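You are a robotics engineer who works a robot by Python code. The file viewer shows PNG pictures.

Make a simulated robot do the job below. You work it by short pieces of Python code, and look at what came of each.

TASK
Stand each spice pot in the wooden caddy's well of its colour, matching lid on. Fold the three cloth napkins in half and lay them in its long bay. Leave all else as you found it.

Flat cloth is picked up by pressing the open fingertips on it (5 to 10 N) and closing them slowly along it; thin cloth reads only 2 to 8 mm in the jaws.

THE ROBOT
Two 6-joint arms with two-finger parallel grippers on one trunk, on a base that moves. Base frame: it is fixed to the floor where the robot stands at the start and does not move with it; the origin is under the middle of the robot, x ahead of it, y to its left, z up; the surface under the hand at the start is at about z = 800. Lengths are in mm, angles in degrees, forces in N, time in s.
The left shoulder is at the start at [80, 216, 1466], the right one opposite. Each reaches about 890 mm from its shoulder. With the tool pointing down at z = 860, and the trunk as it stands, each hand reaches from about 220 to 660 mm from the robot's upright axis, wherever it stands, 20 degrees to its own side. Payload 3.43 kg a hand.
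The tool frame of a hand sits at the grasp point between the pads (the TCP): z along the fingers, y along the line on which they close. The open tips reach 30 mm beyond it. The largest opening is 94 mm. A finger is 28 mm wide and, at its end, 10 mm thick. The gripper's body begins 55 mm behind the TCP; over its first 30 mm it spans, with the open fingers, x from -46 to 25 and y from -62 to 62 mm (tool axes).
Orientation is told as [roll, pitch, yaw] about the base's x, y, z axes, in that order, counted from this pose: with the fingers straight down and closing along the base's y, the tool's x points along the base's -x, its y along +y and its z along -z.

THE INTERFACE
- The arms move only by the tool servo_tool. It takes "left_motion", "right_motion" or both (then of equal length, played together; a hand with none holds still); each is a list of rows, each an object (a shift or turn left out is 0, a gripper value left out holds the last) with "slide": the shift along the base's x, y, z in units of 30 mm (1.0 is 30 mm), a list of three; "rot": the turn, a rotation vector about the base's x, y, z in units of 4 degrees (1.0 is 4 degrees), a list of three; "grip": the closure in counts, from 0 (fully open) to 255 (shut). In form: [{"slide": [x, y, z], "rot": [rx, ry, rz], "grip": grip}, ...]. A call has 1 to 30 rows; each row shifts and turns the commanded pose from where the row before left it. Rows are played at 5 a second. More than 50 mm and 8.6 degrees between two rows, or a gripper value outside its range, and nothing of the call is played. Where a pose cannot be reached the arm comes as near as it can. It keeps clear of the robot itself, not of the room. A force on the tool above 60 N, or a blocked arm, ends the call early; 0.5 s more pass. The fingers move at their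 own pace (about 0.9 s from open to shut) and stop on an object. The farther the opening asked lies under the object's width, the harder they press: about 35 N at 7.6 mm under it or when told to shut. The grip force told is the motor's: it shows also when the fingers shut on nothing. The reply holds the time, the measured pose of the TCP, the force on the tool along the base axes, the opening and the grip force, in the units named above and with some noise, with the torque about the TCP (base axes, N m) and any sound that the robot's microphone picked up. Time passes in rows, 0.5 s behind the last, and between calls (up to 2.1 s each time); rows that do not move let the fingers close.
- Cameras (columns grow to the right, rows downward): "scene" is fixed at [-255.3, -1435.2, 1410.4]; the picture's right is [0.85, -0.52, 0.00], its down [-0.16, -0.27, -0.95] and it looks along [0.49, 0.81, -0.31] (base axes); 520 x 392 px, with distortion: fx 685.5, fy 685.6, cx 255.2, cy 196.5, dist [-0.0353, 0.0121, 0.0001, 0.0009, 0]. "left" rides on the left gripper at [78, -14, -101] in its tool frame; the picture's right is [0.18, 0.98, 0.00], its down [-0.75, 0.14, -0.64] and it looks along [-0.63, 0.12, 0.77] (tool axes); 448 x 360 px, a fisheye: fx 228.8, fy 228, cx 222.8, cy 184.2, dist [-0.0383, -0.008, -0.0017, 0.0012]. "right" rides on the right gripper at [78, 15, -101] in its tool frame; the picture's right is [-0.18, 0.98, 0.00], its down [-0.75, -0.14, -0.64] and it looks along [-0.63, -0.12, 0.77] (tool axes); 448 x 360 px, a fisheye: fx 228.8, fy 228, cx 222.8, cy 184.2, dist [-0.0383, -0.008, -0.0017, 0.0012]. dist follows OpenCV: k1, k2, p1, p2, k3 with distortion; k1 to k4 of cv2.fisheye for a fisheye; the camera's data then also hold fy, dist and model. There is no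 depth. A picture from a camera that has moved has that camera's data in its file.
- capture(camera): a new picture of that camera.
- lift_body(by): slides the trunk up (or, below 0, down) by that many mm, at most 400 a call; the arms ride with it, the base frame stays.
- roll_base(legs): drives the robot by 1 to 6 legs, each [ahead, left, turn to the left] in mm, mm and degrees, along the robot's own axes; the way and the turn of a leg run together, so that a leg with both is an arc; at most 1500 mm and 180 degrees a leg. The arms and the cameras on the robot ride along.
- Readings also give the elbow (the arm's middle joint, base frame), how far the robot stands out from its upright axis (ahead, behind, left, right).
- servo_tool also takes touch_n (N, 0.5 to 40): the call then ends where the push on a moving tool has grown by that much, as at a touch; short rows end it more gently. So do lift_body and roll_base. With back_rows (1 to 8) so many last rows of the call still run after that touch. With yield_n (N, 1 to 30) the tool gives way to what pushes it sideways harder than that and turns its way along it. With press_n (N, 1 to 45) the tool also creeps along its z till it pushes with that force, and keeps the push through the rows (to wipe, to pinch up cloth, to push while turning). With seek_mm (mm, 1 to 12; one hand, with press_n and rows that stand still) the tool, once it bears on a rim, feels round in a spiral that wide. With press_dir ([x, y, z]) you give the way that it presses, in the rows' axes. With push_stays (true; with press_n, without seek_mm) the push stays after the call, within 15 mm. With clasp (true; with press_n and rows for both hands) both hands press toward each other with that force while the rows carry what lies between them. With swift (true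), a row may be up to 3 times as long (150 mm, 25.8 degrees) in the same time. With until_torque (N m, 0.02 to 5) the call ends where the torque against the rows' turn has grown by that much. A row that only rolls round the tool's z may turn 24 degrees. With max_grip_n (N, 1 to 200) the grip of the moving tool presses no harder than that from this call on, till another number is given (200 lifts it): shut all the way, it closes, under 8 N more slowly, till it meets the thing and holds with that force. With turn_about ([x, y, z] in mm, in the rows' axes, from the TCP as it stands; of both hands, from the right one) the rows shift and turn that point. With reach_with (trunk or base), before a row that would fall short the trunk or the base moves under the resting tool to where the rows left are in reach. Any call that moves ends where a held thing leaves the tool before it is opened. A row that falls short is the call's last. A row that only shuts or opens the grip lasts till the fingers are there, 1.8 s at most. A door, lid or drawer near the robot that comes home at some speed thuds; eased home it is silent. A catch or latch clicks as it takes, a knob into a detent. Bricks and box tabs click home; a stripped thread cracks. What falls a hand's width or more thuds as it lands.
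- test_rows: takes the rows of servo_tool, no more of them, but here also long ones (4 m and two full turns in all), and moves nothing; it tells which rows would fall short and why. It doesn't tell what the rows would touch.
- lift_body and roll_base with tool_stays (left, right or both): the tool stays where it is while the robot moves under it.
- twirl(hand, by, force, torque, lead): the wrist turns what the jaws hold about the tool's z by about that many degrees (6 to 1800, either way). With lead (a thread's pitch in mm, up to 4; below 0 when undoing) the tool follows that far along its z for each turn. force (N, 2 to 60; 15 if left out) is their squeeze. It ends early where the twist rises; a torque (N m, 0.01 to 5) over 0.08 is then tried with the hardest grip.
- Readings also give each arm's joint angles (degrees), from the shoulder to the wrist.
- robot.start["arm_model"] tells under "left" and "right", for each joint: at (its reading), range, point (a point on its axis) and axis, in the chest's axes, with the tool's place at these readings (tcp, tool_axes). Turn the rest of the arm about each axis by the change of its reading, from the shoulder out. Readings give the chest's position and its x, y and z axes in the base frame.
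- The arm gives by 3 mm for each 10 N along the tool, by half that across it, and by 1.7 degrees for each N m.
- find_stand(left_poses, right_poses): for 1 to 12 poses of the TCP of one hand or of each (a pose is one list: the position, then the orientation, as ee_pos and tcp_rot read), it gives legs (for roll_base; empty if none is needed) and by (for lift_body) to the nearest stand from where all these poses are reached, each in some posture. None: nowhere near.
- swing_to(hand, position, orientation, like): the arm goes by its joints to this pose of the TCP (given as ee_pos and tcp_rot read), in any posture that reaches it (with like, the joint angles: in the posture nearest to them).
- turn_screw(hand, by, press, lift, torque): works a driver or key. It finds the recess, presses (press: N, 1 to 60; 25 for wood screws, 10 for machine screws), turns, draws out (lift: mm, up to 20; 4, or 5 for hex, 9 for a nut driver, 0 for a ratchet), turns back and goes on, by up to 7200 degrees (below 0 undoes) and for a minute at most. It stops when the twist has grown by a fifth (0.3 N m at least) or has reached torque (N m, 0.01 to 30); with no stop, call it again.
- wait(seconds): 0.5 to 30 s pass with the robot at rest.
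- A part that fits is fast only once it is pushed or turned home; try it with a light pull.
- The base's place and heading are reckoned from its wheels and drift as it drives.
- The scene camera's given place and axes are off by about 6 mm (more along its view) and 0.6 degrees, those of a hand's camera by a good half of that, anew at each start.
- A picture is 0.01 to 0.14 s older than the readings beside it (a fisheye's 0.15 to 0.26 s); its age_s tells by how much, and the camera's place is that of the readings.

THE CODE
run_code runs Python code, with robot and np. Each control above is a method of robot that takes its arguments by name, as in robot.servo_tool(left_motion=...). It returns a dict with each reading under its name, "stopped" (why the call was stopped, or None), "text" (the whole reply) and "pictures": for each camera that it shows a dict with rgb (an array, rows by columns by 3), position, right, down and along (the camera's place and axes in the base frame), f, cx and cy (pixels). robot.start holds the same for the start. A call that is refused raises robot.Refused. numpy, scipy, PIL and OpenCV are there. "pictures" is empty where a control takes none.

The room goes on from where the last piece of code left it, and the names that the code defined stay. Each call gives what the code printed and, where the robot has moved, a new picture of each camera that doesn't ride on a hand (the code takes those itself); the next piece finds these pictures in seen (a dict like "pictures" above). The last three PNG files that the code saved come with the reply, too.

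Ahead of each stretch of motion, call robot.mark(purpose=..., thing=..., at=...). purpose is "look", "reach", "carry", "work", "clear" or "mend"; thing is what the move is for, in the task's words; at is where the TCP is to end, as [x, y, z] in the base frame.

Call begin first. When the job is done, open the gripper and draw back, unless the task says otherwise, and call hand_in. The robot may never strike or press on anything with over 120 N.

Request:
begin()

```text
The code runs in /workdir/runs/start0.
time: 0.0
left_ee_pos: [530.3, 39.5, 1039.1]
left_tcp_rot: [0.0, 0.0, 0.0]
left_force: [0.0, 0.0, 0.0]
left_wrist_torque: [0.0, 0.0, 0.0]
left_grip_width: 94.1
left_gripper_force: 0.1
left_joint angles: [-21.4, 23.5, 0.0, 90.7, 0.0, -114.2, 21.4]
left_elbow: [246.0, 151.0, 1148.0]
right_ee_pos: [428.9, -313.5, 987.0]
right_tcp_rot: [0.0, 0.0, 0.0]
right_force: [0.0, 0.0, 0.0]
right_wrist_torque: [0.0, 0.0, 0.0]
right_grip_width: 94.1
right_gripper_force: 0.0
right_joint angles: [15.7, 2.8, 0.0, 109.6, 0.0, -112.4, -15.6]
right_elbow: [132.0, -230.0, 1106.0]
trunk travel left (down, up): [-797.0, 43.0]
robot x, y, heading: [-2.4, 2.2, 0.3]
stands out: [580.0, 330.0, 310.0, 380.0]
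chest position: [0.3, -0.1, 1465.7]
chest axes: [[1.0, 0.0, -0.0002], [0.0, 1.0, 0.0001], [0.0002, -0.0001, 1.0]]
at 0 s; pictures: scene
```

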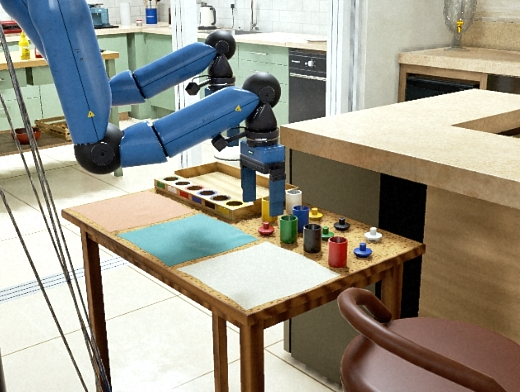

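```python
from PIL import Image
import cv2, json
print(robot.start.keys())
print(robot.start['arm_model'])
def save(p,name,scale=2):
    im=Image.fromarray(p['rgb'])
    im=im.resize((im.width*scale,im.height*scale),Image.LANCZOS)
    im.save(name)
P={}
for c in ['scene','left','right']:
    r=robot.capture(camera=c)
    p=r['pictures'][c]
    P[c]=p
    print(c,{k:v for k,v in p.items() if k!='rgb'})
    save(p,c+'.png',3 if c=='scene' else 2)
```

```text
dict_keys(['stopped', 'text', 'time', 'left_ee_pos', 'left_tcp_rot', 'left_force', 'left_wrist_torque', 'left_grip_width', 'left_gripper_force', 'left_joint angles', 'left_elbow', 'right_ee_pos', 'right_tcp_rot', 'right_force', 'right_wrist_torque', 'right_grip_width', 'right_gripper_force', 'right_joint angles', 'right_elbow', 'trunk travel left (down, up)', 'robot x, y, heading', 'stands out', 'chest position', 'chest axes', 'pictures', 'arm_model'])
{'left': {'at': [-21.36, 23.49, 0.0, 90.67, 0.01, -114.16, 21.36], 'range': [[-107.0, 107.0], [-66.0, 124.0], [0.0, 0.0], [2.0, 147.0], [-164.0, 164.0], [-115.0, 115.0], [-172.0, 172.0]], 'point': [[79.7, 215.7, 102.1], [79.7, 215.7, 0.2], [120.1, 199.9, -99.5], [245.9, 150.7, -317.4], [346.4, 111.4, -309.6], [529.8, 39.7, -221.1], [529.9, 39.7, -291.1]], 'axis': [[-0.0002, 0.0001, 1.0], [-0.3642, -0.9313, 0.0], [0.0, 0.0, 0.0], [-0.3642, -0.9313, 0.0], [-0.8497, 0.3323, -0.4095], [-0.3642, -0.9313, 0.0001], [-0.0001, 0.0001, 1.0]], 'slides': [False, False, False, False, False, False, False], 'tcp': [529.9, 39.7, -426.1], 'tool_axes': [[-1.0, 0.0, -0.0001], [0.0, 1.0, -0.0001], [0.0001, -0.0001, -1.0]]}, 'right': {'at': [15.65, 2.76, 0.0, 109.6, -0.02, -112.37, -15.64], 'range': [[-107.0, 107.0], [-66.0, 124.0], [0.0, 0.0], [2.0, 147.0], [-164.0, 164.0], [-115.0, 115.0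], [-172.0, 172.0]], 'point': [[79.7, -215.5, 102.1], [79.7, -215.5, 0.2], [84.8, -217.0, -108.4], [132.2, -230.3, -360.0], [236.2, -259.4, -355.5], [428.5, -313.3, -273.3], [428.5, -313.3, -343.3]], 'axis': [[0.0002, -0.0001, -1.0], [-0.2698, -0.9629, 0.0], [0.0, 0.0, 0.0], [-0.2698, -0.9629, 0.0], [0.8904, -0.2495, 0.3807], [-0.2699, -0.9629, 0.0002], [0.0, -0.0003, -1.0]], 'slides': [False, False, False, False, False, False, False], 'tcp': [428.5, -313.3, -478.3], 'tool_axes': [[-1.0, 0.0004, 0.0], [0.0004, 1.0, -0.0003], [0.0, -0.0003, -1.0]]}}
scene {'position': array([ -255.3, -1435.2,  1410.4]), 'right': array([ 0.855 , -0.5185,  0.    ]), 'down': array([-0.1608, -0.2652, -0.9507]), 'along': array([ 0.493 ,  0.8129, -0.3102]), 'f': 685.5, 'cx': 255.2, 'cy': 196.5, 'fy': 685.6, 'dist': array([-0.0353,  0.0121,  0.0001,  0.0009,  0.    ]), 'model': 'radial', 'age_s': 0.084}
left {'position': array([ 452.5,   25.2, 1140.1]), 'right': array([-1.842e-01,  9.829e-01, -7.000e-04]), 'down': array([0.7532, 0.1416, 0.6425]), 'along': array([ 0.6316,  0.1178, -0.7663]), 'f': 228.8, 'cx': 222.8, 'cy': 184.2, 'fy': 228.0, 'dist': array([-0.0383, -0.008 , -0.0017,  0.0012]), 'model': 'fisheye', 'age_s': 0.192}
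right {'position': array([ 351.3, -298.2, 1087.4]), 'right': array([ 1.846e-01,  9.828e-01, -6.000e-04]), 'down': array([ 0.7532, -0.1411,  0.6424]), 'along': array([ 0.6313, -0.1191, -0.7663]), 'f': 228.8, 'cx': 222.8, 'cy': 184.2, 'fy': 228.0, 'dist': array([-0.0383, -0.008 , -0.0017,  0.0012]), 'model': 'fisheye', 'age_s': 0.244}
at 0 s; pictures: scene.png, left.png, right.png
```

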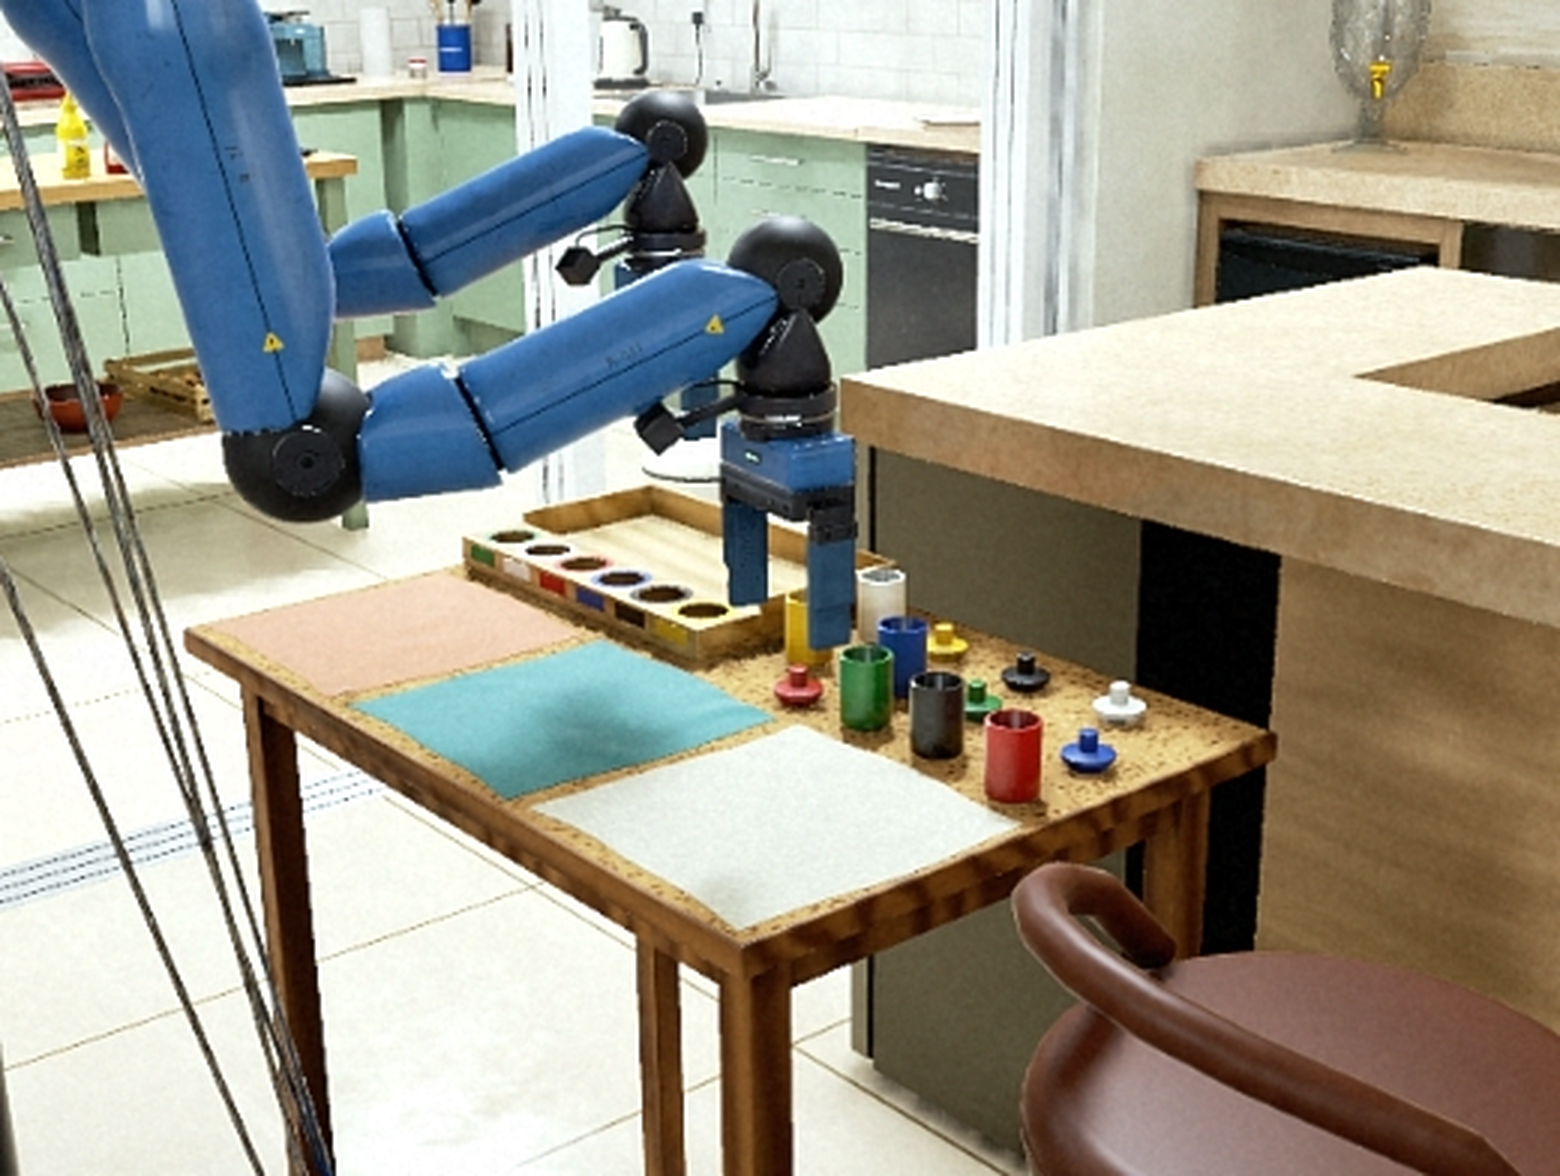

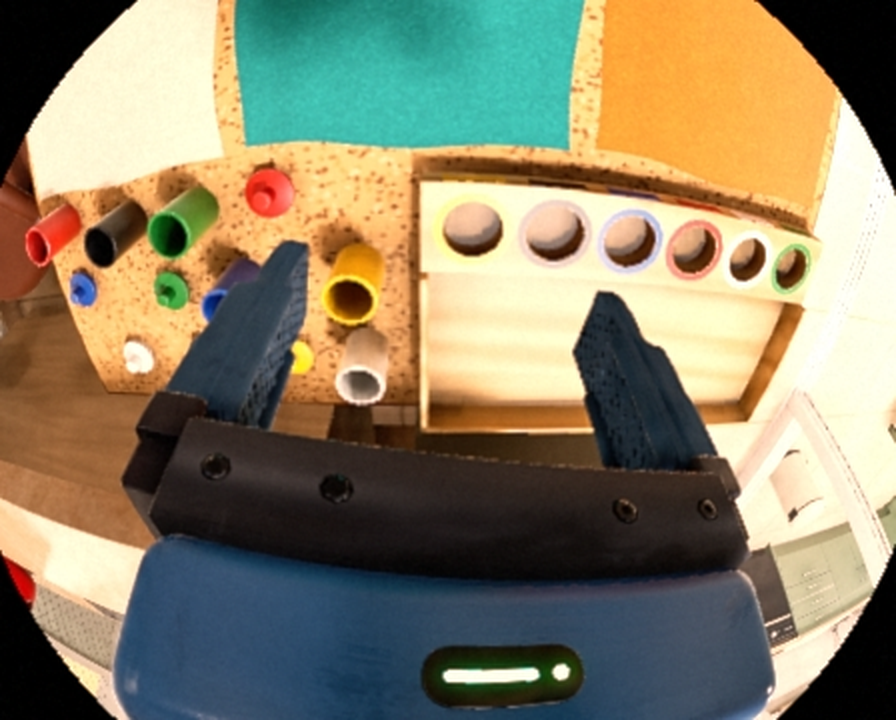

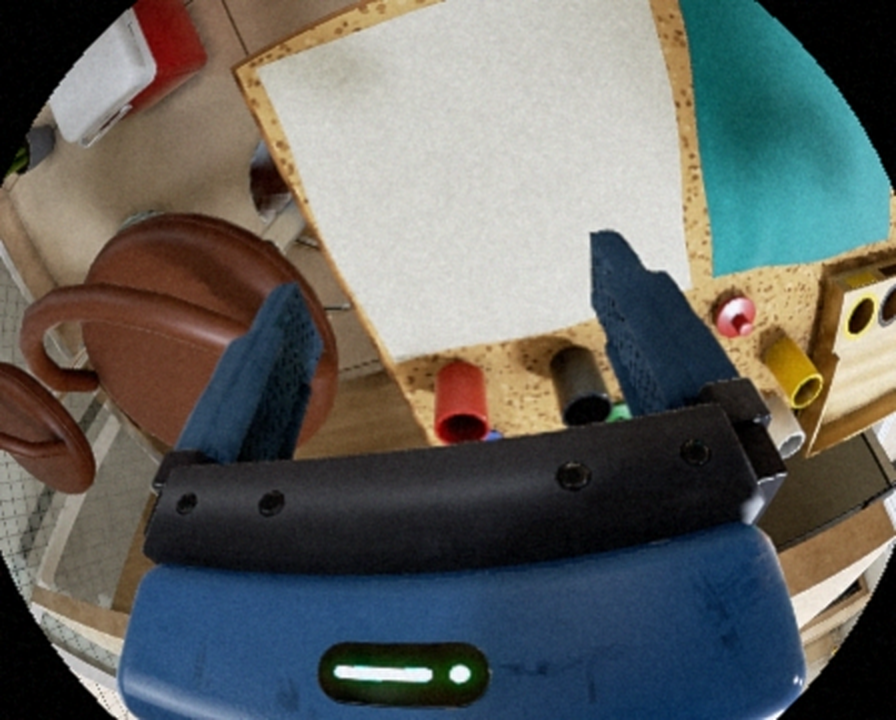

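```python
def proj(p,X):
    X=np.atleast_2d(np.array(X,float))
    d=X-np.array(p['position'])
    x=d@np.array(p['right']);y=d@np.array(p['down']);z=d@np.array(p['along'])
    k=p['dist']
    if p['model']=='fisheye':
        r=np.hypot(x,y); th=np.arctan2(r,z)
        td=th*(1+k[0]*th**2+k[1]*th**4+k[2]*th**6+k[3]*th**8)
        s=td/np.maximum(r,1e-9)
        u=x*s;v=y*s
        bad=th>1.45
        u=np.where(bad,-99,u)
    else:
        a=x/z;b=y/z;r2=a*a+b*b
        rad=1+k[0]*r2+k[1]*r2**2+k[4]*r2**3
        u=a*rad+2*k[2]*a*b+k[3]*(r2+2*a*a)
        v=b*rad+k[2]*(r2+2*b*b)+2*k[3]*a*b
    return np.stack([p['cx']+p['f']*u,p['cy']+p['fy']*v],1)
def ray(p,uv):
    u=(uv[0]-p['cx'])/p['f'];v=(uv[1]-p['cy'])/p['fy'];k=p['dist']
    if p['model']=='fisheye':
        td=np.hypot(u,v);th=td
        for i in range(30):
            th=td/(1+k[0]*th**2+k[1]*th**4+k[2]*th**6+k[3]*th**8)
        s=np.sin(th)/max(td,1e-9)
        d=np.array([u*s,v*s,np.cos(th)])
    else:
        a,b=u,v
        for i in range(30):
            r2=a*a+b*b
            rad=1+k[0]*r2+k[1]*r2**2+k[4]*r2**3
            a=(u-(2*k[2]*a*b+k[3]*(r2+2*a*a)))/rad
            b=(v-(k[2]*(r2+2*b*b)+2*k[3]*a*b))/rad
        d=np.array([a,b,1.])
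    w=d[0]*np.array(p['right'])+d[1]*np.array(p['down'])+d[2]*np.array(p['along'])
    return w/np.linalg.norm(w)
def hit(p,uv,z):
    d=ray(p,uv);o=np.array(p['position'])
    return o+d*(z-o[2])/d[2]
def tri(obs):
    A=np.zeros((3,3));b=np.zeros(3)
    for p,uv in obs:
        d=ray(p,uv);M=np.eye(3)-np.outer(d,d);A+=M;b+=M@np.array(p['position'])
    X=np.linalg.solve(A,b)
    err=[np.linalg.norm(np.cross(X-np.array(p['position']),ray(p,uv))) for p,uv in obs]
    return X,np.round(err,1)
def ortho(p,z,xr,yr,res=1.0,grid=50,name=None):
    # image: up = +x, left = +y
    xs=np.arange(xr[1],xr[0],-res);ys=np.arange(yr[1],yr[0],-res)
    XX,YY=np.meshgrid(xs,ys,indexing='ij')
    uv=proj(p,np.stack([XX.ravel(),YY.ravel(),np.full(XX.size,z)],1)).astype(np.float32)
    im=cv2.remap(p['rgb'],uv[:,0].reshape(XX.shape),uv[:,1].reshape(XX.shape),cv2.INTER_CUBIC)
    im=np.ascontiguousarray(im)
    if grid:
        ov=im.copy()
        for x in np.arange(np.ceil(xr[0]/grid)*grid,xr[1],grid):
            r=int(round((xr[1]-x)/res));cv2.line(ov,(0,r),(im.shape[1],r),(255,0,255),1)
        for y in np.arange(np.ceil(yr[0]/grid)*grid,yr[1],grid):
            c=int(round((yr[1]-y)/res));cv2.line(ov,(c,0),(c,im.shape[0]),(255,0,255),1)
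        im=cv2.addWeighted(ov,0.35,im,0.65,0)
        for x in np.arange(np.ceil(xr[0]/grid)*grid,xr[1],grid):
            r=int(round((xr[1]-x)/res));cv2.putText(im,str(int(x)),(2,r-2),cv2.FONT_HERSHEY_SIMPLEX,0.4,(255,0,255),1)
        for y in np.arange(np.ceil(yr[0]/grid)*grid,yr[1],grid):
            c=int(round((yr[1]-y)/res));cv2.putText(im,str(int(y)),(c+2,12),cv2.FONT_HERSHEY_SIMPLEX,0.4,(255,0,255),1)
    if name: Image.fromarray(im).save(name)
    return im
for c in P: ortho(P[c],800,(150,850),(-500,550),0.75,name='o_'+c+'.png')
```

```text
at 0 s; pictures: o_scene.png, o_left.png, o_right.png
```

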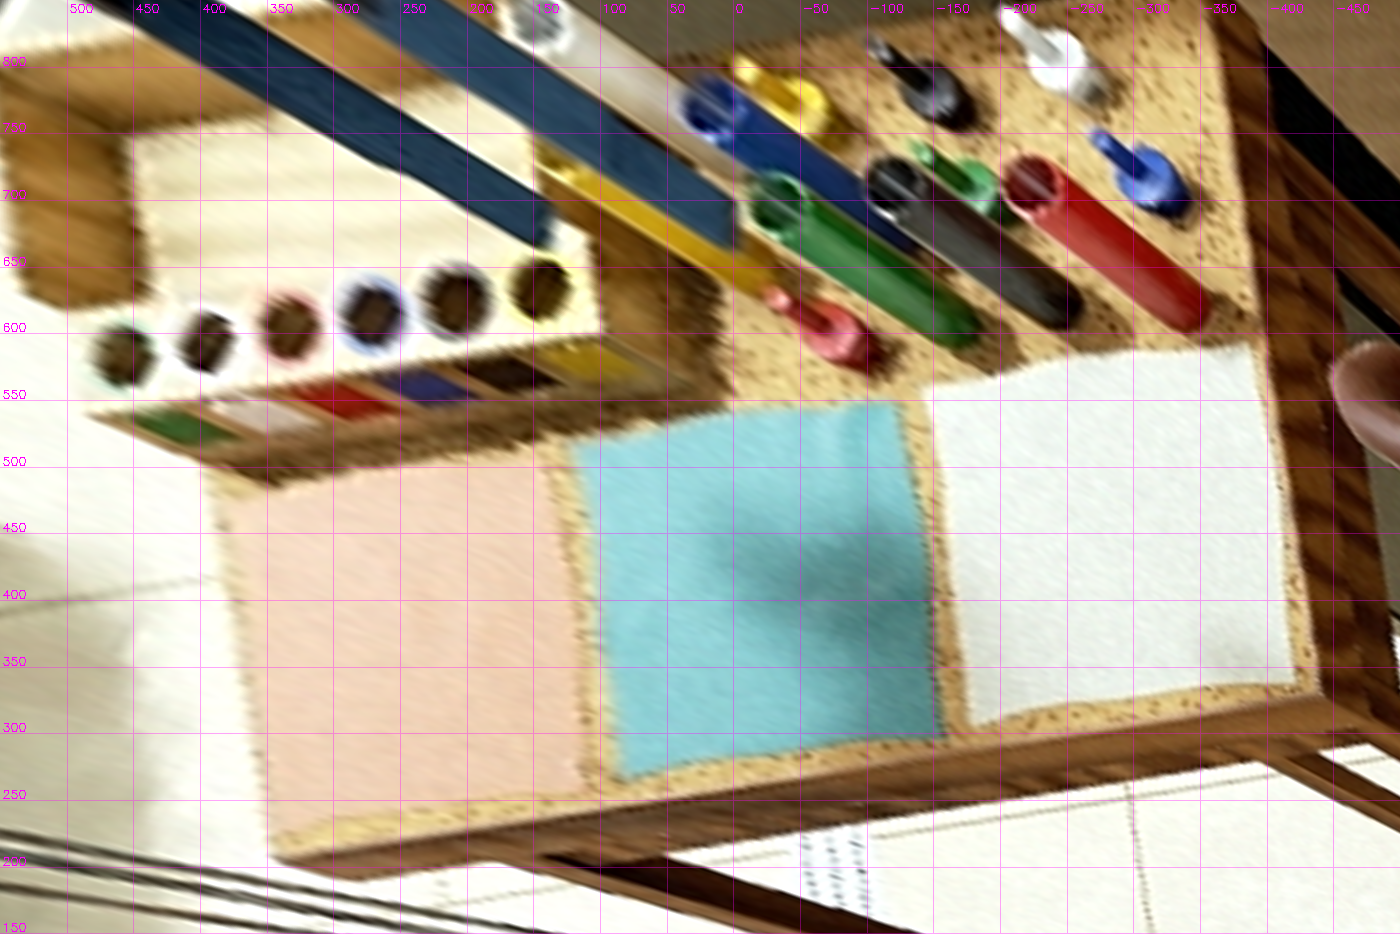

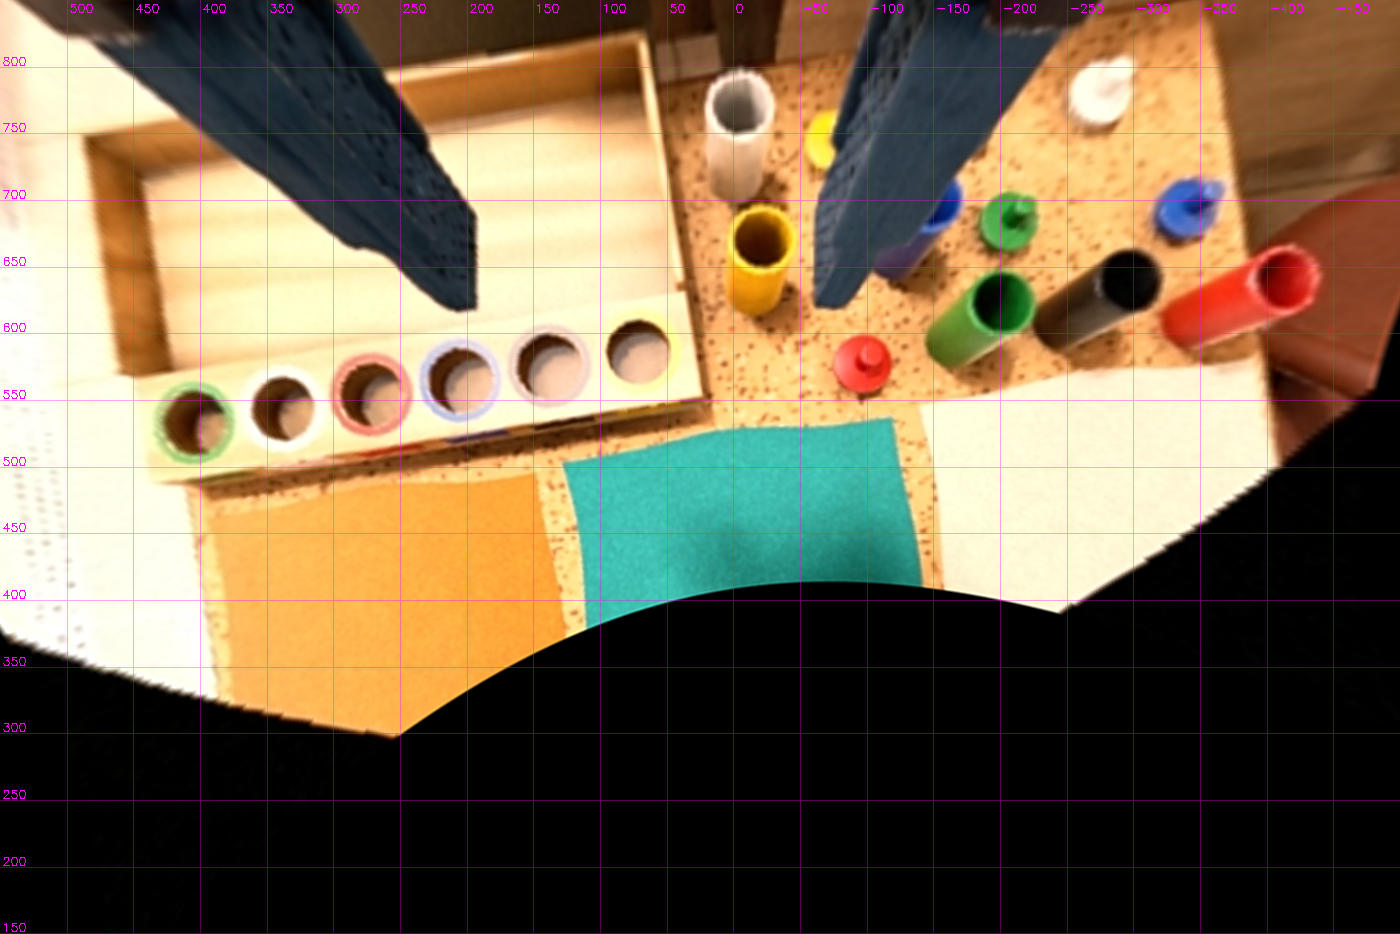

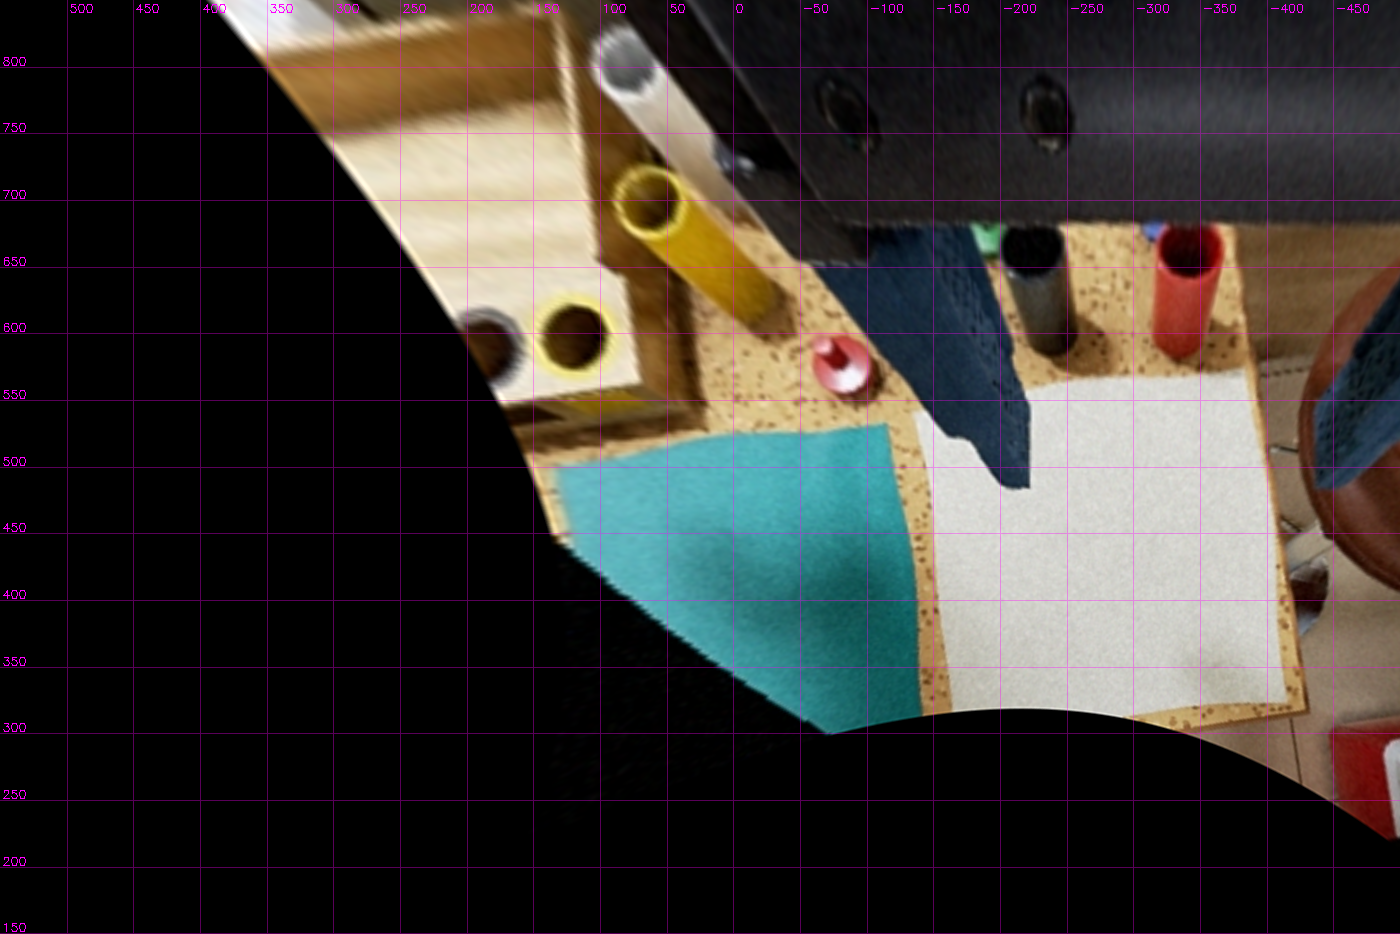

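```python
import time,datetime
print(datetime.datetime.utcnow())
def cap(c,n=4):
    ims=[]
    for i in range(n):
        r=robot.capture(camera=c);p=r['pictures'][c];ims.append(p['rgb'].astype(float))
    p=dict(p);p['rgb']=np.clip(np.mean(ims,0),0,255).astype(np.uint8)
    return p
def crop(p,x0,y0,x1,y1,s,name=None,pts=None,step=10):
    im=cv2.resize(p['rgb'][y0:y1,x0:x1],None,fx=s,fy=s,interpolation=cv2.INTER_CUBIC)
    im=np.ascontiguousarray(im)
    for x in range((x0//step+1)*step,x1,step):
        c=int((x-x0+0.5)*s);cv2.line(im,(c,0),(c,6),(255,0,255),1)
        if x%(2*step)==0: cv2.putText(im,str(x),(c-10,18),cv2.FONT_HERSHEY_SIMPLEX,0.4,(255,0,255),1)
    for y in range((y0//step+1)*step,y1,step):
        r=int((y-y0+0.5)*s);cv2.line(im,(0,r),(6,r),(255,0,255),1)
        if y%(2*step)==0: cv2.putText(im,str(y),(8,r+4),cv2.FONT_HERSHEY_SIMPLEX,0.4,(255,0,255),1)
    if pts is not None:
        for u,v in proj(p,pts):
            cv2.circle(im,(int(round((u-x0+0.5)*s)),int(round((v-y0+0.5)*s))),1,(0,255,255),-1)
    if name: Image.fromarray(im).save(name)
    return im
t=time.time()
P0={c:cap(c,6) for c in ['scene','left','right']}
print(time.time()-t)
crop(P0['scene'],245,175,395,280,9,'a.png')
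crop(P0['scene'],145,150,305,235,9,'b.png')
crop(P0['left'],0,70,220,215,6,'c.png')
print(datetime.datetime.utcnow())
```

```text
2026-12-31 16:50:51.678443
8.380251407623291
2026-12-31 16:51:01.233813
at 0 s; pictures: a.png, b.png, c.png
```

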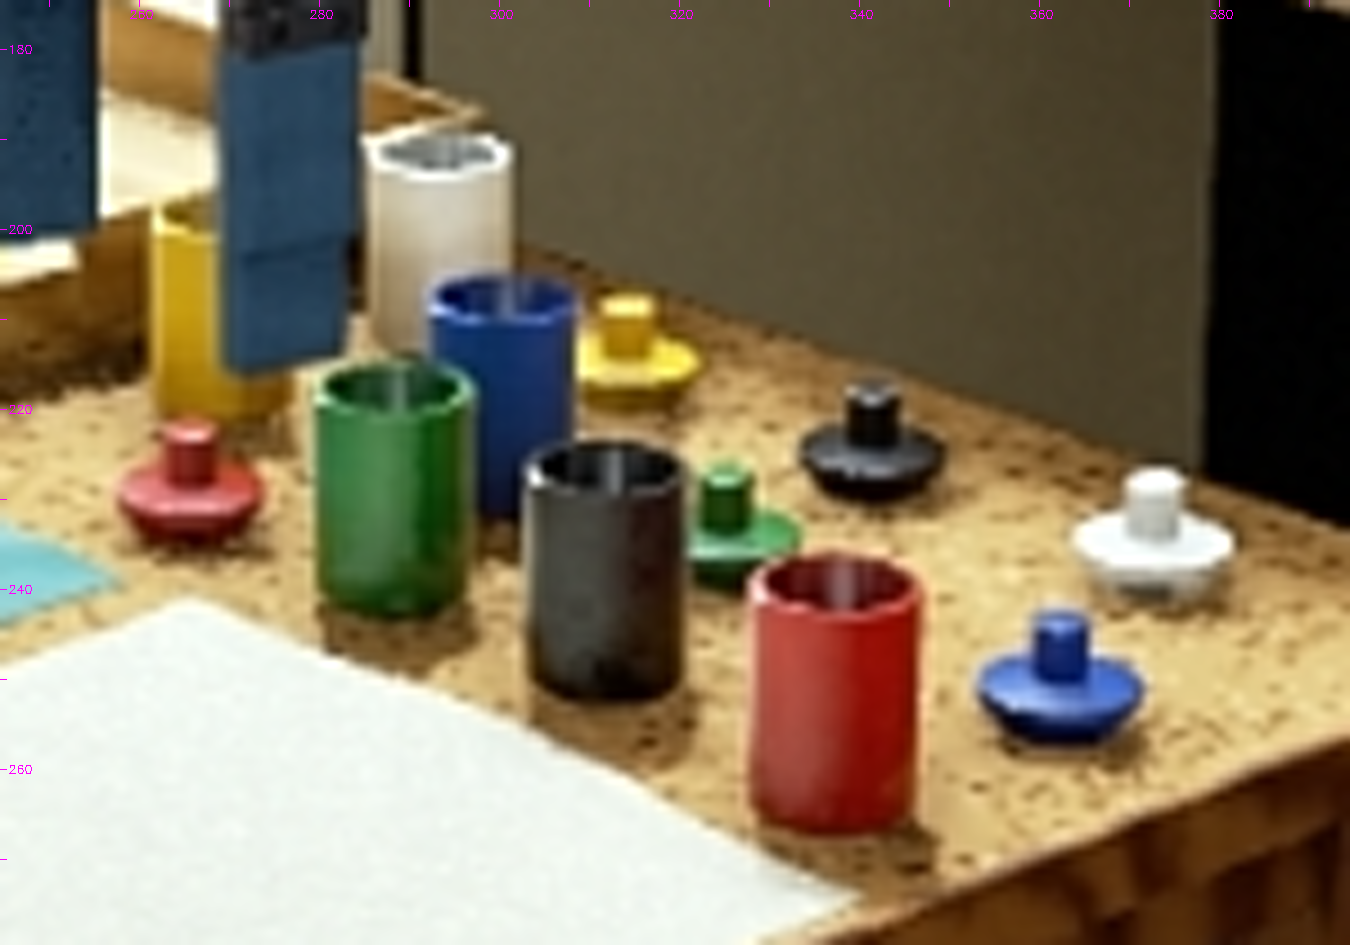

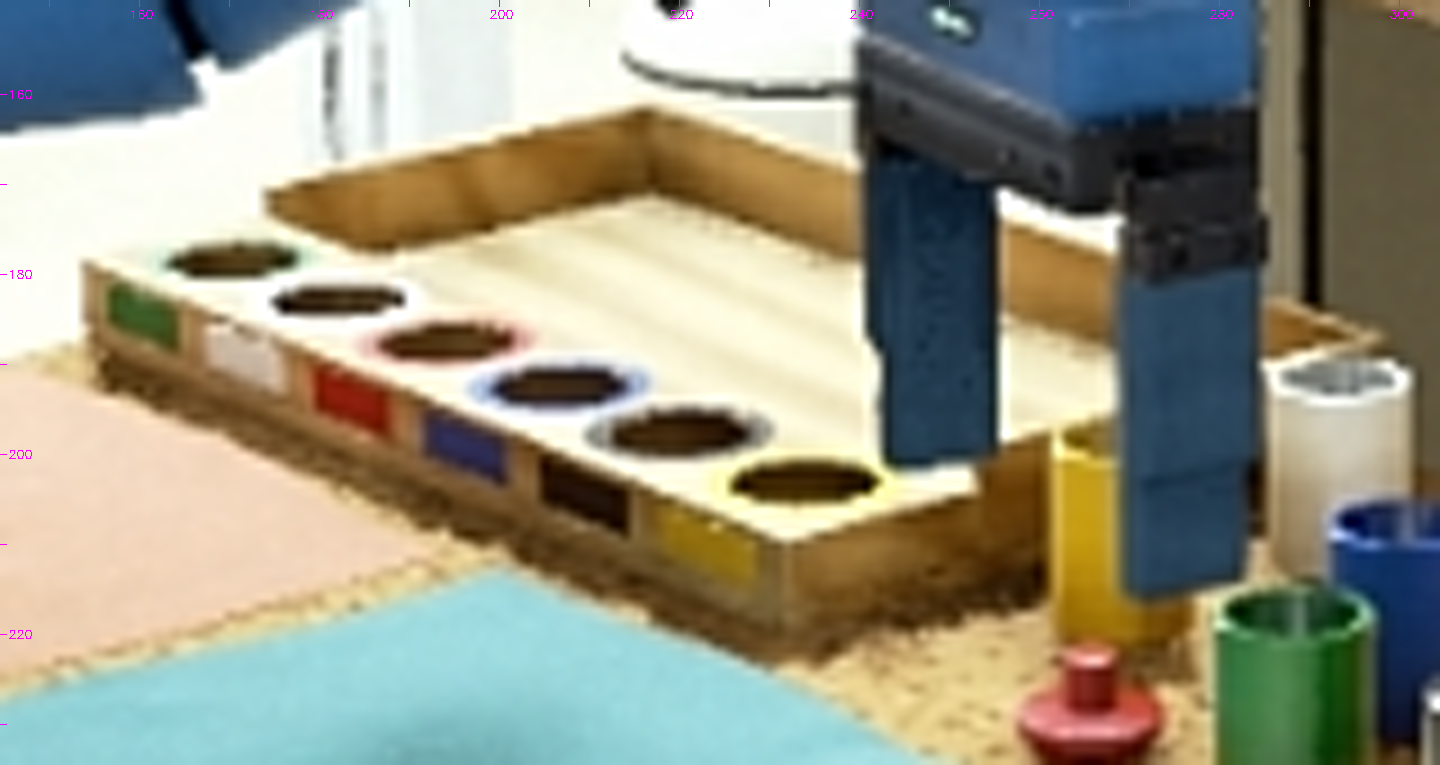

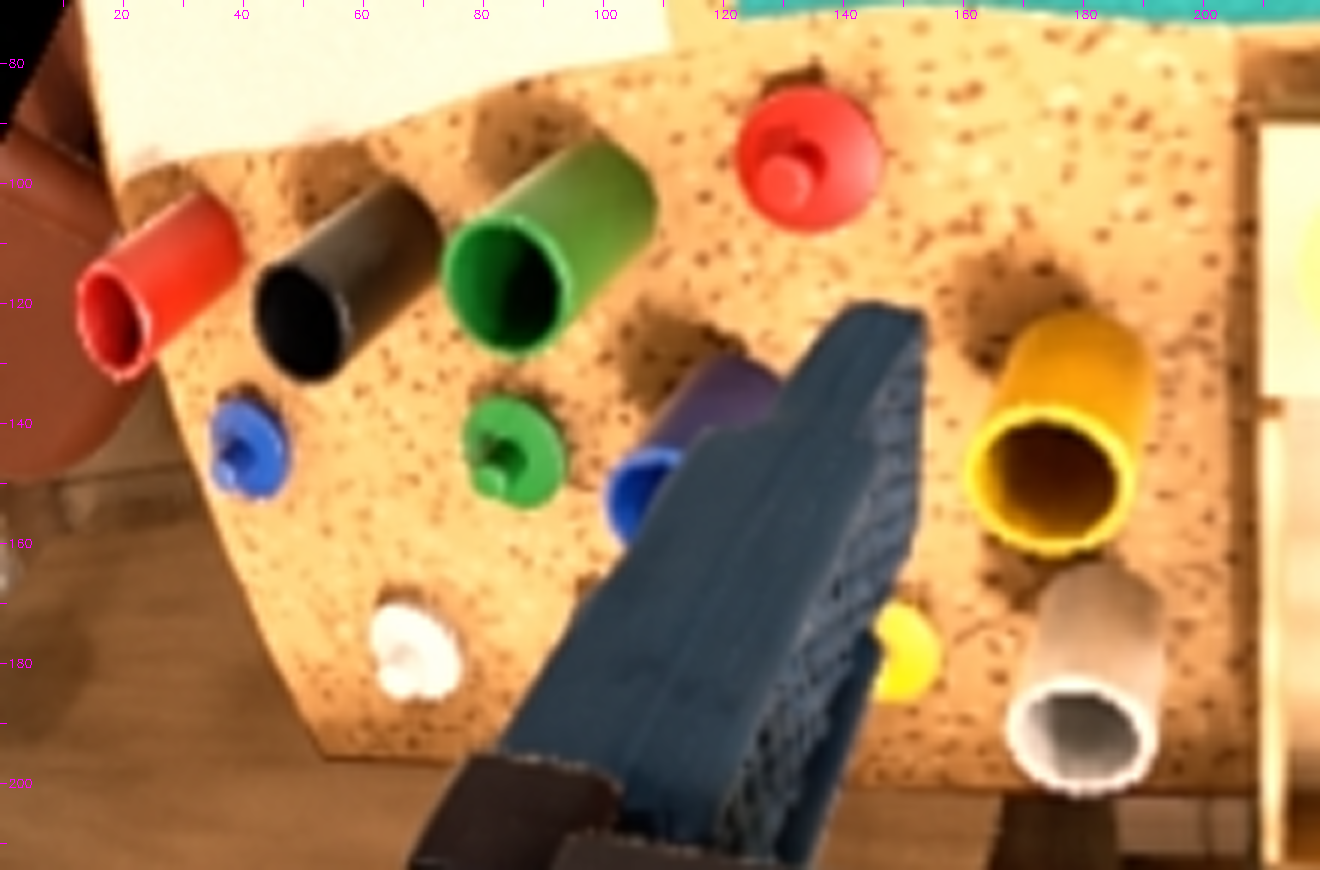

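```python
crop(P0['left'],200,70,420,225,6,'a.png')
crop(P0['right'],190,120,448,245,5,'b.png')
crop(P0['scene'],50,180,360,330,5,'c.png')
```

```text
at 0 s; pictures: a.png, b.png, c.png
```

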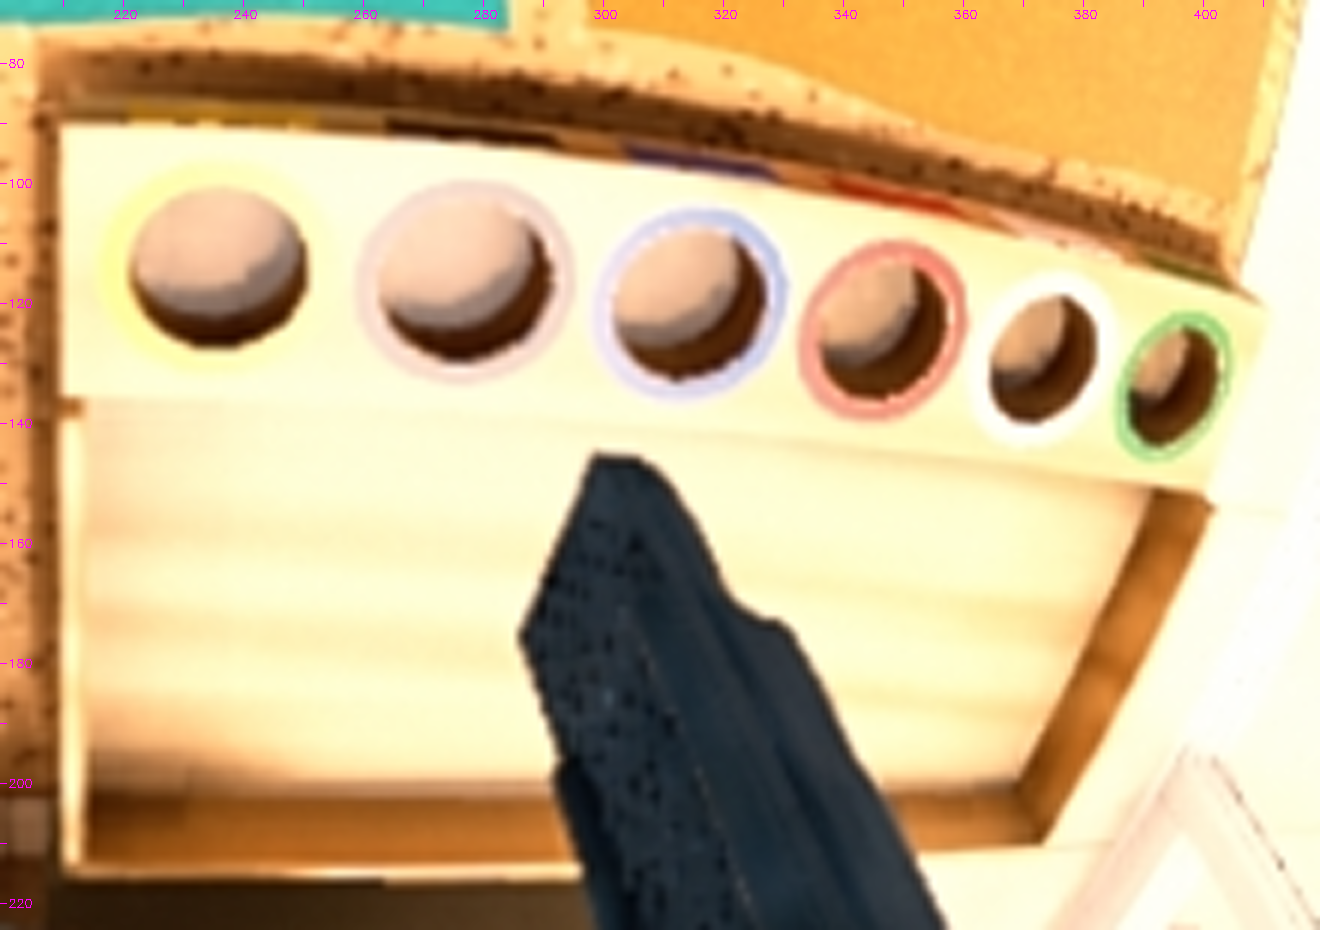

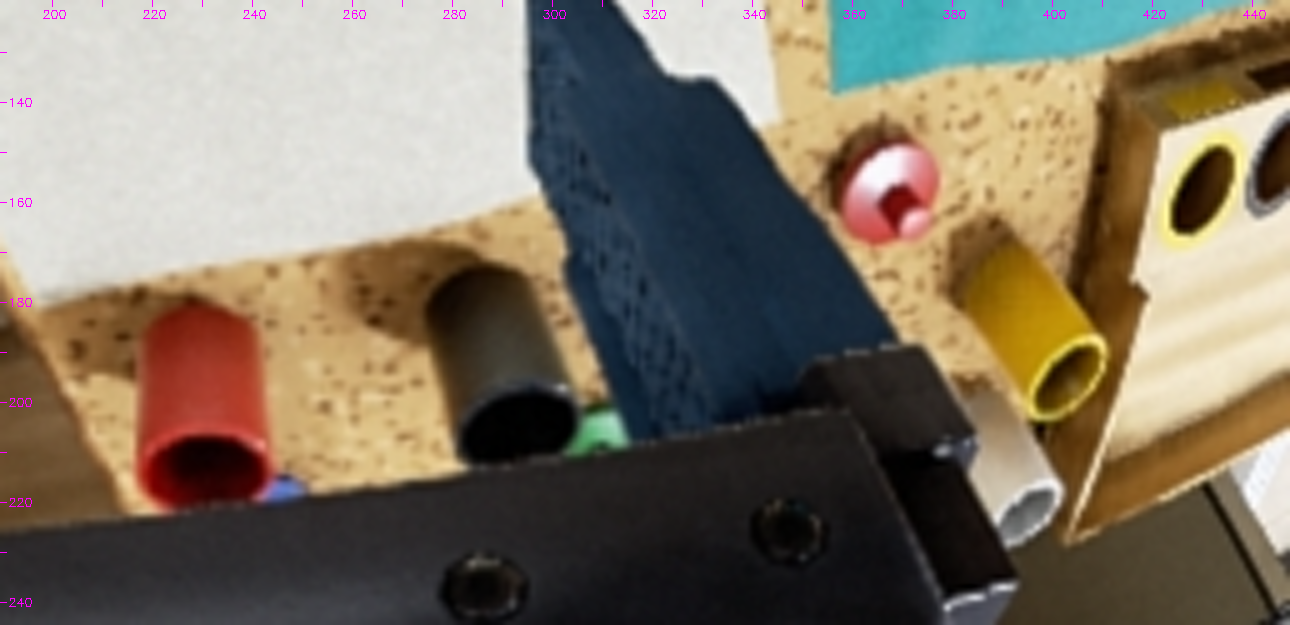

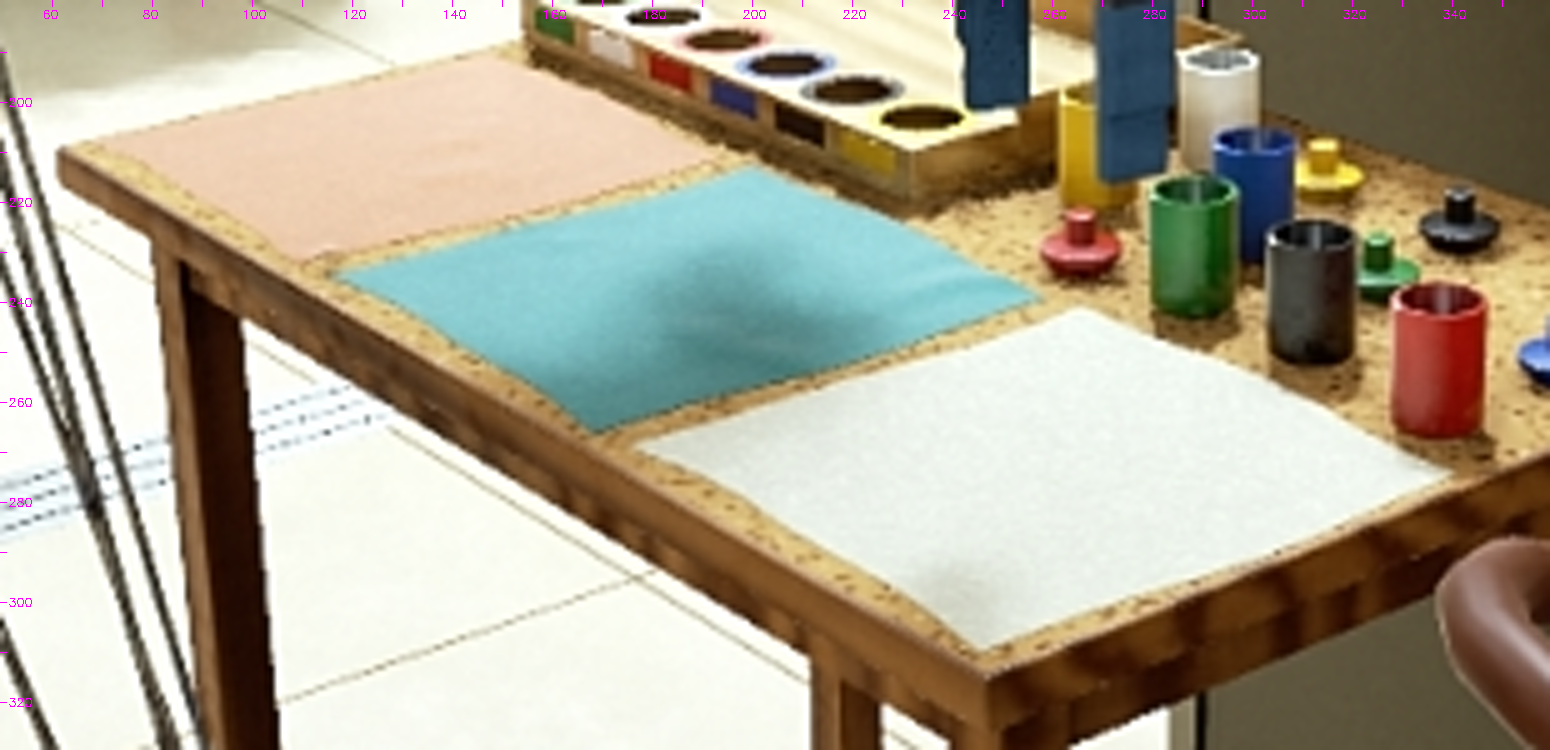

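```python
from scipy.optimize import least_squares
from scipy.spatial.transform import Rotation as Rot
def cv_(x0,y0,s,d): return {k:(x0+v[0]/s-0.5,y0+v[1]/s-0.5) for k,v in d.items()}
O={'scene':{},'left':{},'right':{}}
O['scene'].update(cv_(245,175,9,dict(p_red=(836,581),p_black=(606,466),p_green=(395,385),p_blue=(504,298),p_white=(440,155),k_red=(191,432),k_yellow=(628,303),k_black=(873,391),k_green=(727,474),k_white=(1156,478),k_blue=(1061,622))))
O['scene'].update(cv_(145,150,9,dict(w_green=(233,259),w_white=(340,299),w_red=(447,342),w_blue=(560,386),w_black=(680,432),w_yellow=(804,481),c_fr=(790,541),c_fl=(83,261),c_br=(1385,335),c_bl=(650,104))))
O['scene'].update(cv_(50,180,5,dict(t_tfl=(755,166),t_tfr=(1043,298),t_tnr=(592,434),t_tnl=(330,275),t_wfl=(1078,307),t_wfr=(1452,472),t_wnr=(985,650),t_wnl=(636,444),t_pfl=(490,55),t_pfr=(725,157),t_pnr=(305,262),t_pnl=(88,145),t_nr=(990,678))))
O['left'].update(cv_(0,70,6,dict(p_red=(114,317),p_black=(303,320),p_green=(508,283),p_yellow=(1051,480),p_white=(1082,735),k_red=(784,181),k_green=(494,482),k_blue=(226,473),k_white=(398,680),t_wfl=(671,48),t_wfr=(122,177))))
O['left'].update(cv_(200,70,6,dict(w_yellow=(218,267),w_black=(465,281),w_blue=(689,304),w_red=(883,330),w_white=(1043,358),w_green=(1172,386),c_fr=(60,123),c_fl=(1268,303),c_br=(64,877),t_tfl=(510,30),c_bl=(1045,846))))
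O['right'].update(cv_(190,120,5,dict(p_red=(206,473),p_black=(518,427),p_yellow=(1067,378),p_white=(1029,513),k_red=(914,224),w_yellow=(1202,190),c_fr=(1162,131),c_br=(1068,546),t_tfr=(832,95),t_wfl=(780,123),t_wfr=(42,307))))
O['right'].update(cv_(0,0,2,dict(t_wnr=(258,68),t_nr=(233,68))))
def adj(p,d):
    q=dict(p);R=np.array([p['right'],p['down'],p['along']]).T
    U,S,Vt=np.linalg.svd(R);R=U@Vt
    q['position']=np.array(p['position'])+R@d[:3]
    R2=R@Rot.from_rotvec(np.radians(d[3:6])).as_matrix()
    q['right'],q['down'],q['along']=R2.T
    return q
names=sorted(set(k for c in O for k in O[c]))
grp={'p':860,'k':830,'w':832,'t':800}
X0=[]
for n in names:
    obs=[(P0[c],O[c][n]) for c in O if n in O[c]]
    X0.append(tri(obs)[0] if len(obs)>1 else hit(*obs[0],grp.get(n[0],845)))
cams=list(O)
def res(v):
    D=v[:18].reshape(3,6);Z=dict(zip('pkwt',v[18:22]));X=v[22:].reshape(-1,3);r=[]
    for i,c in enumerate(cams):
        q=adj(P0[c],D[i]);idx=[names.index(n) for n in O[c]]
        r+=list(((proj(q,X[idx])-np.array(list(O[c].values())))/0.4).ravel())
        sg=(4,0.4) if c=='scene' else (2,0.22)
        r+=list(D[i,:3]/sg[0])+list(D[i,3:]/sg[1])
    for n,x in zip(names,X):
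        if n[0] in Z: r.append((x[2]-Z[n[0]])/(1.0 if n[0]=='t' else 0.2))
        if n in('c_fr','c_fl'): r.append((x[2]-Z['w'])/0.5)
    return np.array(r)
s=least_squares(res,np.r_[np.zeros(18),860,830,832,800,np.ravel(X0)],loss='soft_l1')
print(np.round(s.x[:18].reshape(3,6),2),s.x[18:22],s.cost)
W=dict(zip(names,s.x[22:].reshape(-1,3)))
DC=dict(zip(cams,s.x[:18].reshape(3,6)))
for n in names: print(n,np.round(W[n],1),[np.round(proj(adj(P0[c],DC[c]),W[n])[0]-O[c][n],1) for c in cams if n in O[c]])
```

```text
[[-1.04 -0.2   0.22 -0.05 -0.52  0.54]
 [ 1.1  -1.14 -1.02  0.1   0.05  0.21]
 [-0.59  1.78  1.56 -0.07 -0.12 -0.06]] [856.98199335 827.32935615 832.66750681 800.24552106] 20.3721823390864
c_bl [710.8 432.7 843.2] [array([-0.4,  0.1]), array([-0.2,  0.2])]
c_br [771.6  62.1 846.1] [array([-0. , -0.5]), array([ 0.3, -0.8]), array([-0.9,  0.5])]
c_fl [481.4 396.7 832.6] [array([ 0.1, -0.1]), array([ 0. , -0.1])]
c_fr [540.6  24.9 832.6] [array([-0.2, -0.1]), array([ 0. , -0.1]), array([-0.2,  0.2])]
k_black [ 745.8 -165.7  827.3] [array([-0.,  0.])]
k_blue [ 681.4 -325.1  827.3] [array([-0.1, -0.1]), array([-0.1,  0.1])]
k_green [ 673.4 -195.8  827.3] [array([-0.1, -0.1]), array([-0.1,  0.1])]
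k_red [570.5 -91.5 827.3] [array([ 0.1, -0. ]), array([0.1, 0. ]), array([-0.1, -0.2])]
k_white [ 765.6 -261.8  827.3] [array([-0.1,  0.3]), array([0. , 0.1])]
k_yellow [732.4 -68.6 827.3] [array([0., 0.])]
p_black [ 603.  -239.7  857. ] [array([0.2, 0.3]), array([-0.4, -0.2]), array([0.6, 0.2])]
p_blue [ 656.  -116.2  857. ] [array([ 0., -0.])]
p_green [ 590.3 -160.3  857. ] [array([-0.2,  0.4]), array([-0. ,  0.2])]
p_red [ 603.1 -334.8  857. ] [array([0.1, 0.5]), array([-0., -0.]), array([ 0.1, -0. ])]
p_white [713.2   1.8 857. ] [array([-0.3, -0.2]), array([0.1, 0. ]), array([-0.5,  0.1])]
p_yellow [630.8 -11.8 857. ] [array([-0.1,  0. ]), array([0.3, 0. ])]
t_nr [ 318.2 -432.7  798.9] [array([-0.2, -0.2]), array([-0.1,  0.1])]
t_pfl [457.4 392.2 800.2] [array([ 0., -0.])]
t_pfr [494.2 151.4 800.2] [array([-0., -0.])]
t_pnl [206.6 360.3 800.2] [array([0., 0.])]
t_pnr [247.1 122.4 800.2] [array([-0., -0.])]
t_tfl [500.7 130.5 800.2] [array([-0.4, -0. ]), array([-0.1,  0.1])]
t_tfr [ 534.6 -117.   800.2] [array([ 0.7, -0.2]), array([ 0.1, -0.3])]
t_tnl [251.5  98.5 800.2] [array([ 0., -0.])]
t_tnr [ 282.3 -148.6  800.2] [array([ 0., -0.])]
t_wfl [ 542.7 -136.9  800.6] [array([ 0.9, -0.2]), array([0.1, 0. ]), array([-0. , -0.4])]
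t_wfr [ 575.3 -383.   801.1] [array([ 0.3, -0.1]), array([ 0.3, -0.2]), array([-0. , -0.1])]
t_wnl [ 294.2 -168.7  800.2] [array([-0., -0.])]
t_wnr [ 325.9 -415.2  800.2] [array([-0.3,  0. ]), array([-0. ,  0.2])]
w_black [560.9 128.  832.7] [array([0. , 0.1]), array([0., 0.])]
w_blue [551.6 188.2 832.7] [array([0.1, 0. ]), array([ 0.1, -0. ])]
w_green [523.4 368.9 832.7] [array([0.2, 0.1]), array([ 0.2, -0.1])]
w_red [542.1 248.6 832.7] [array([-0.,  0.]), array([-0.,  0.])]
w_white [532.8 308.7 832.7] [array([-0.1,  0.1]), array([-0.1,  0.1])]
w_yellow [570.4  67.8 832.7] [array([ 0.2, -0. ]), array([-0., -0.]), array([ 0.2, -0.1])]
at 0 s; pictures: none, as the robot has not moved
```

```python
Q={c:adj(P0[c],DC[c]) for c in cams}
ortho(Q['left'],832.7,(470,790),(10,450),0.33,grid=20,name='a.png')
ortho(Q['left'],857,(550,760),(-370,40),0.3,grid=20,name='b.png')
ortho(Q['left'],811,(530,800),(-370,-20),0.3,grid=20,name='c.png')
```

```text
at 0 s; pictures: a.png, b.png, c.png
```

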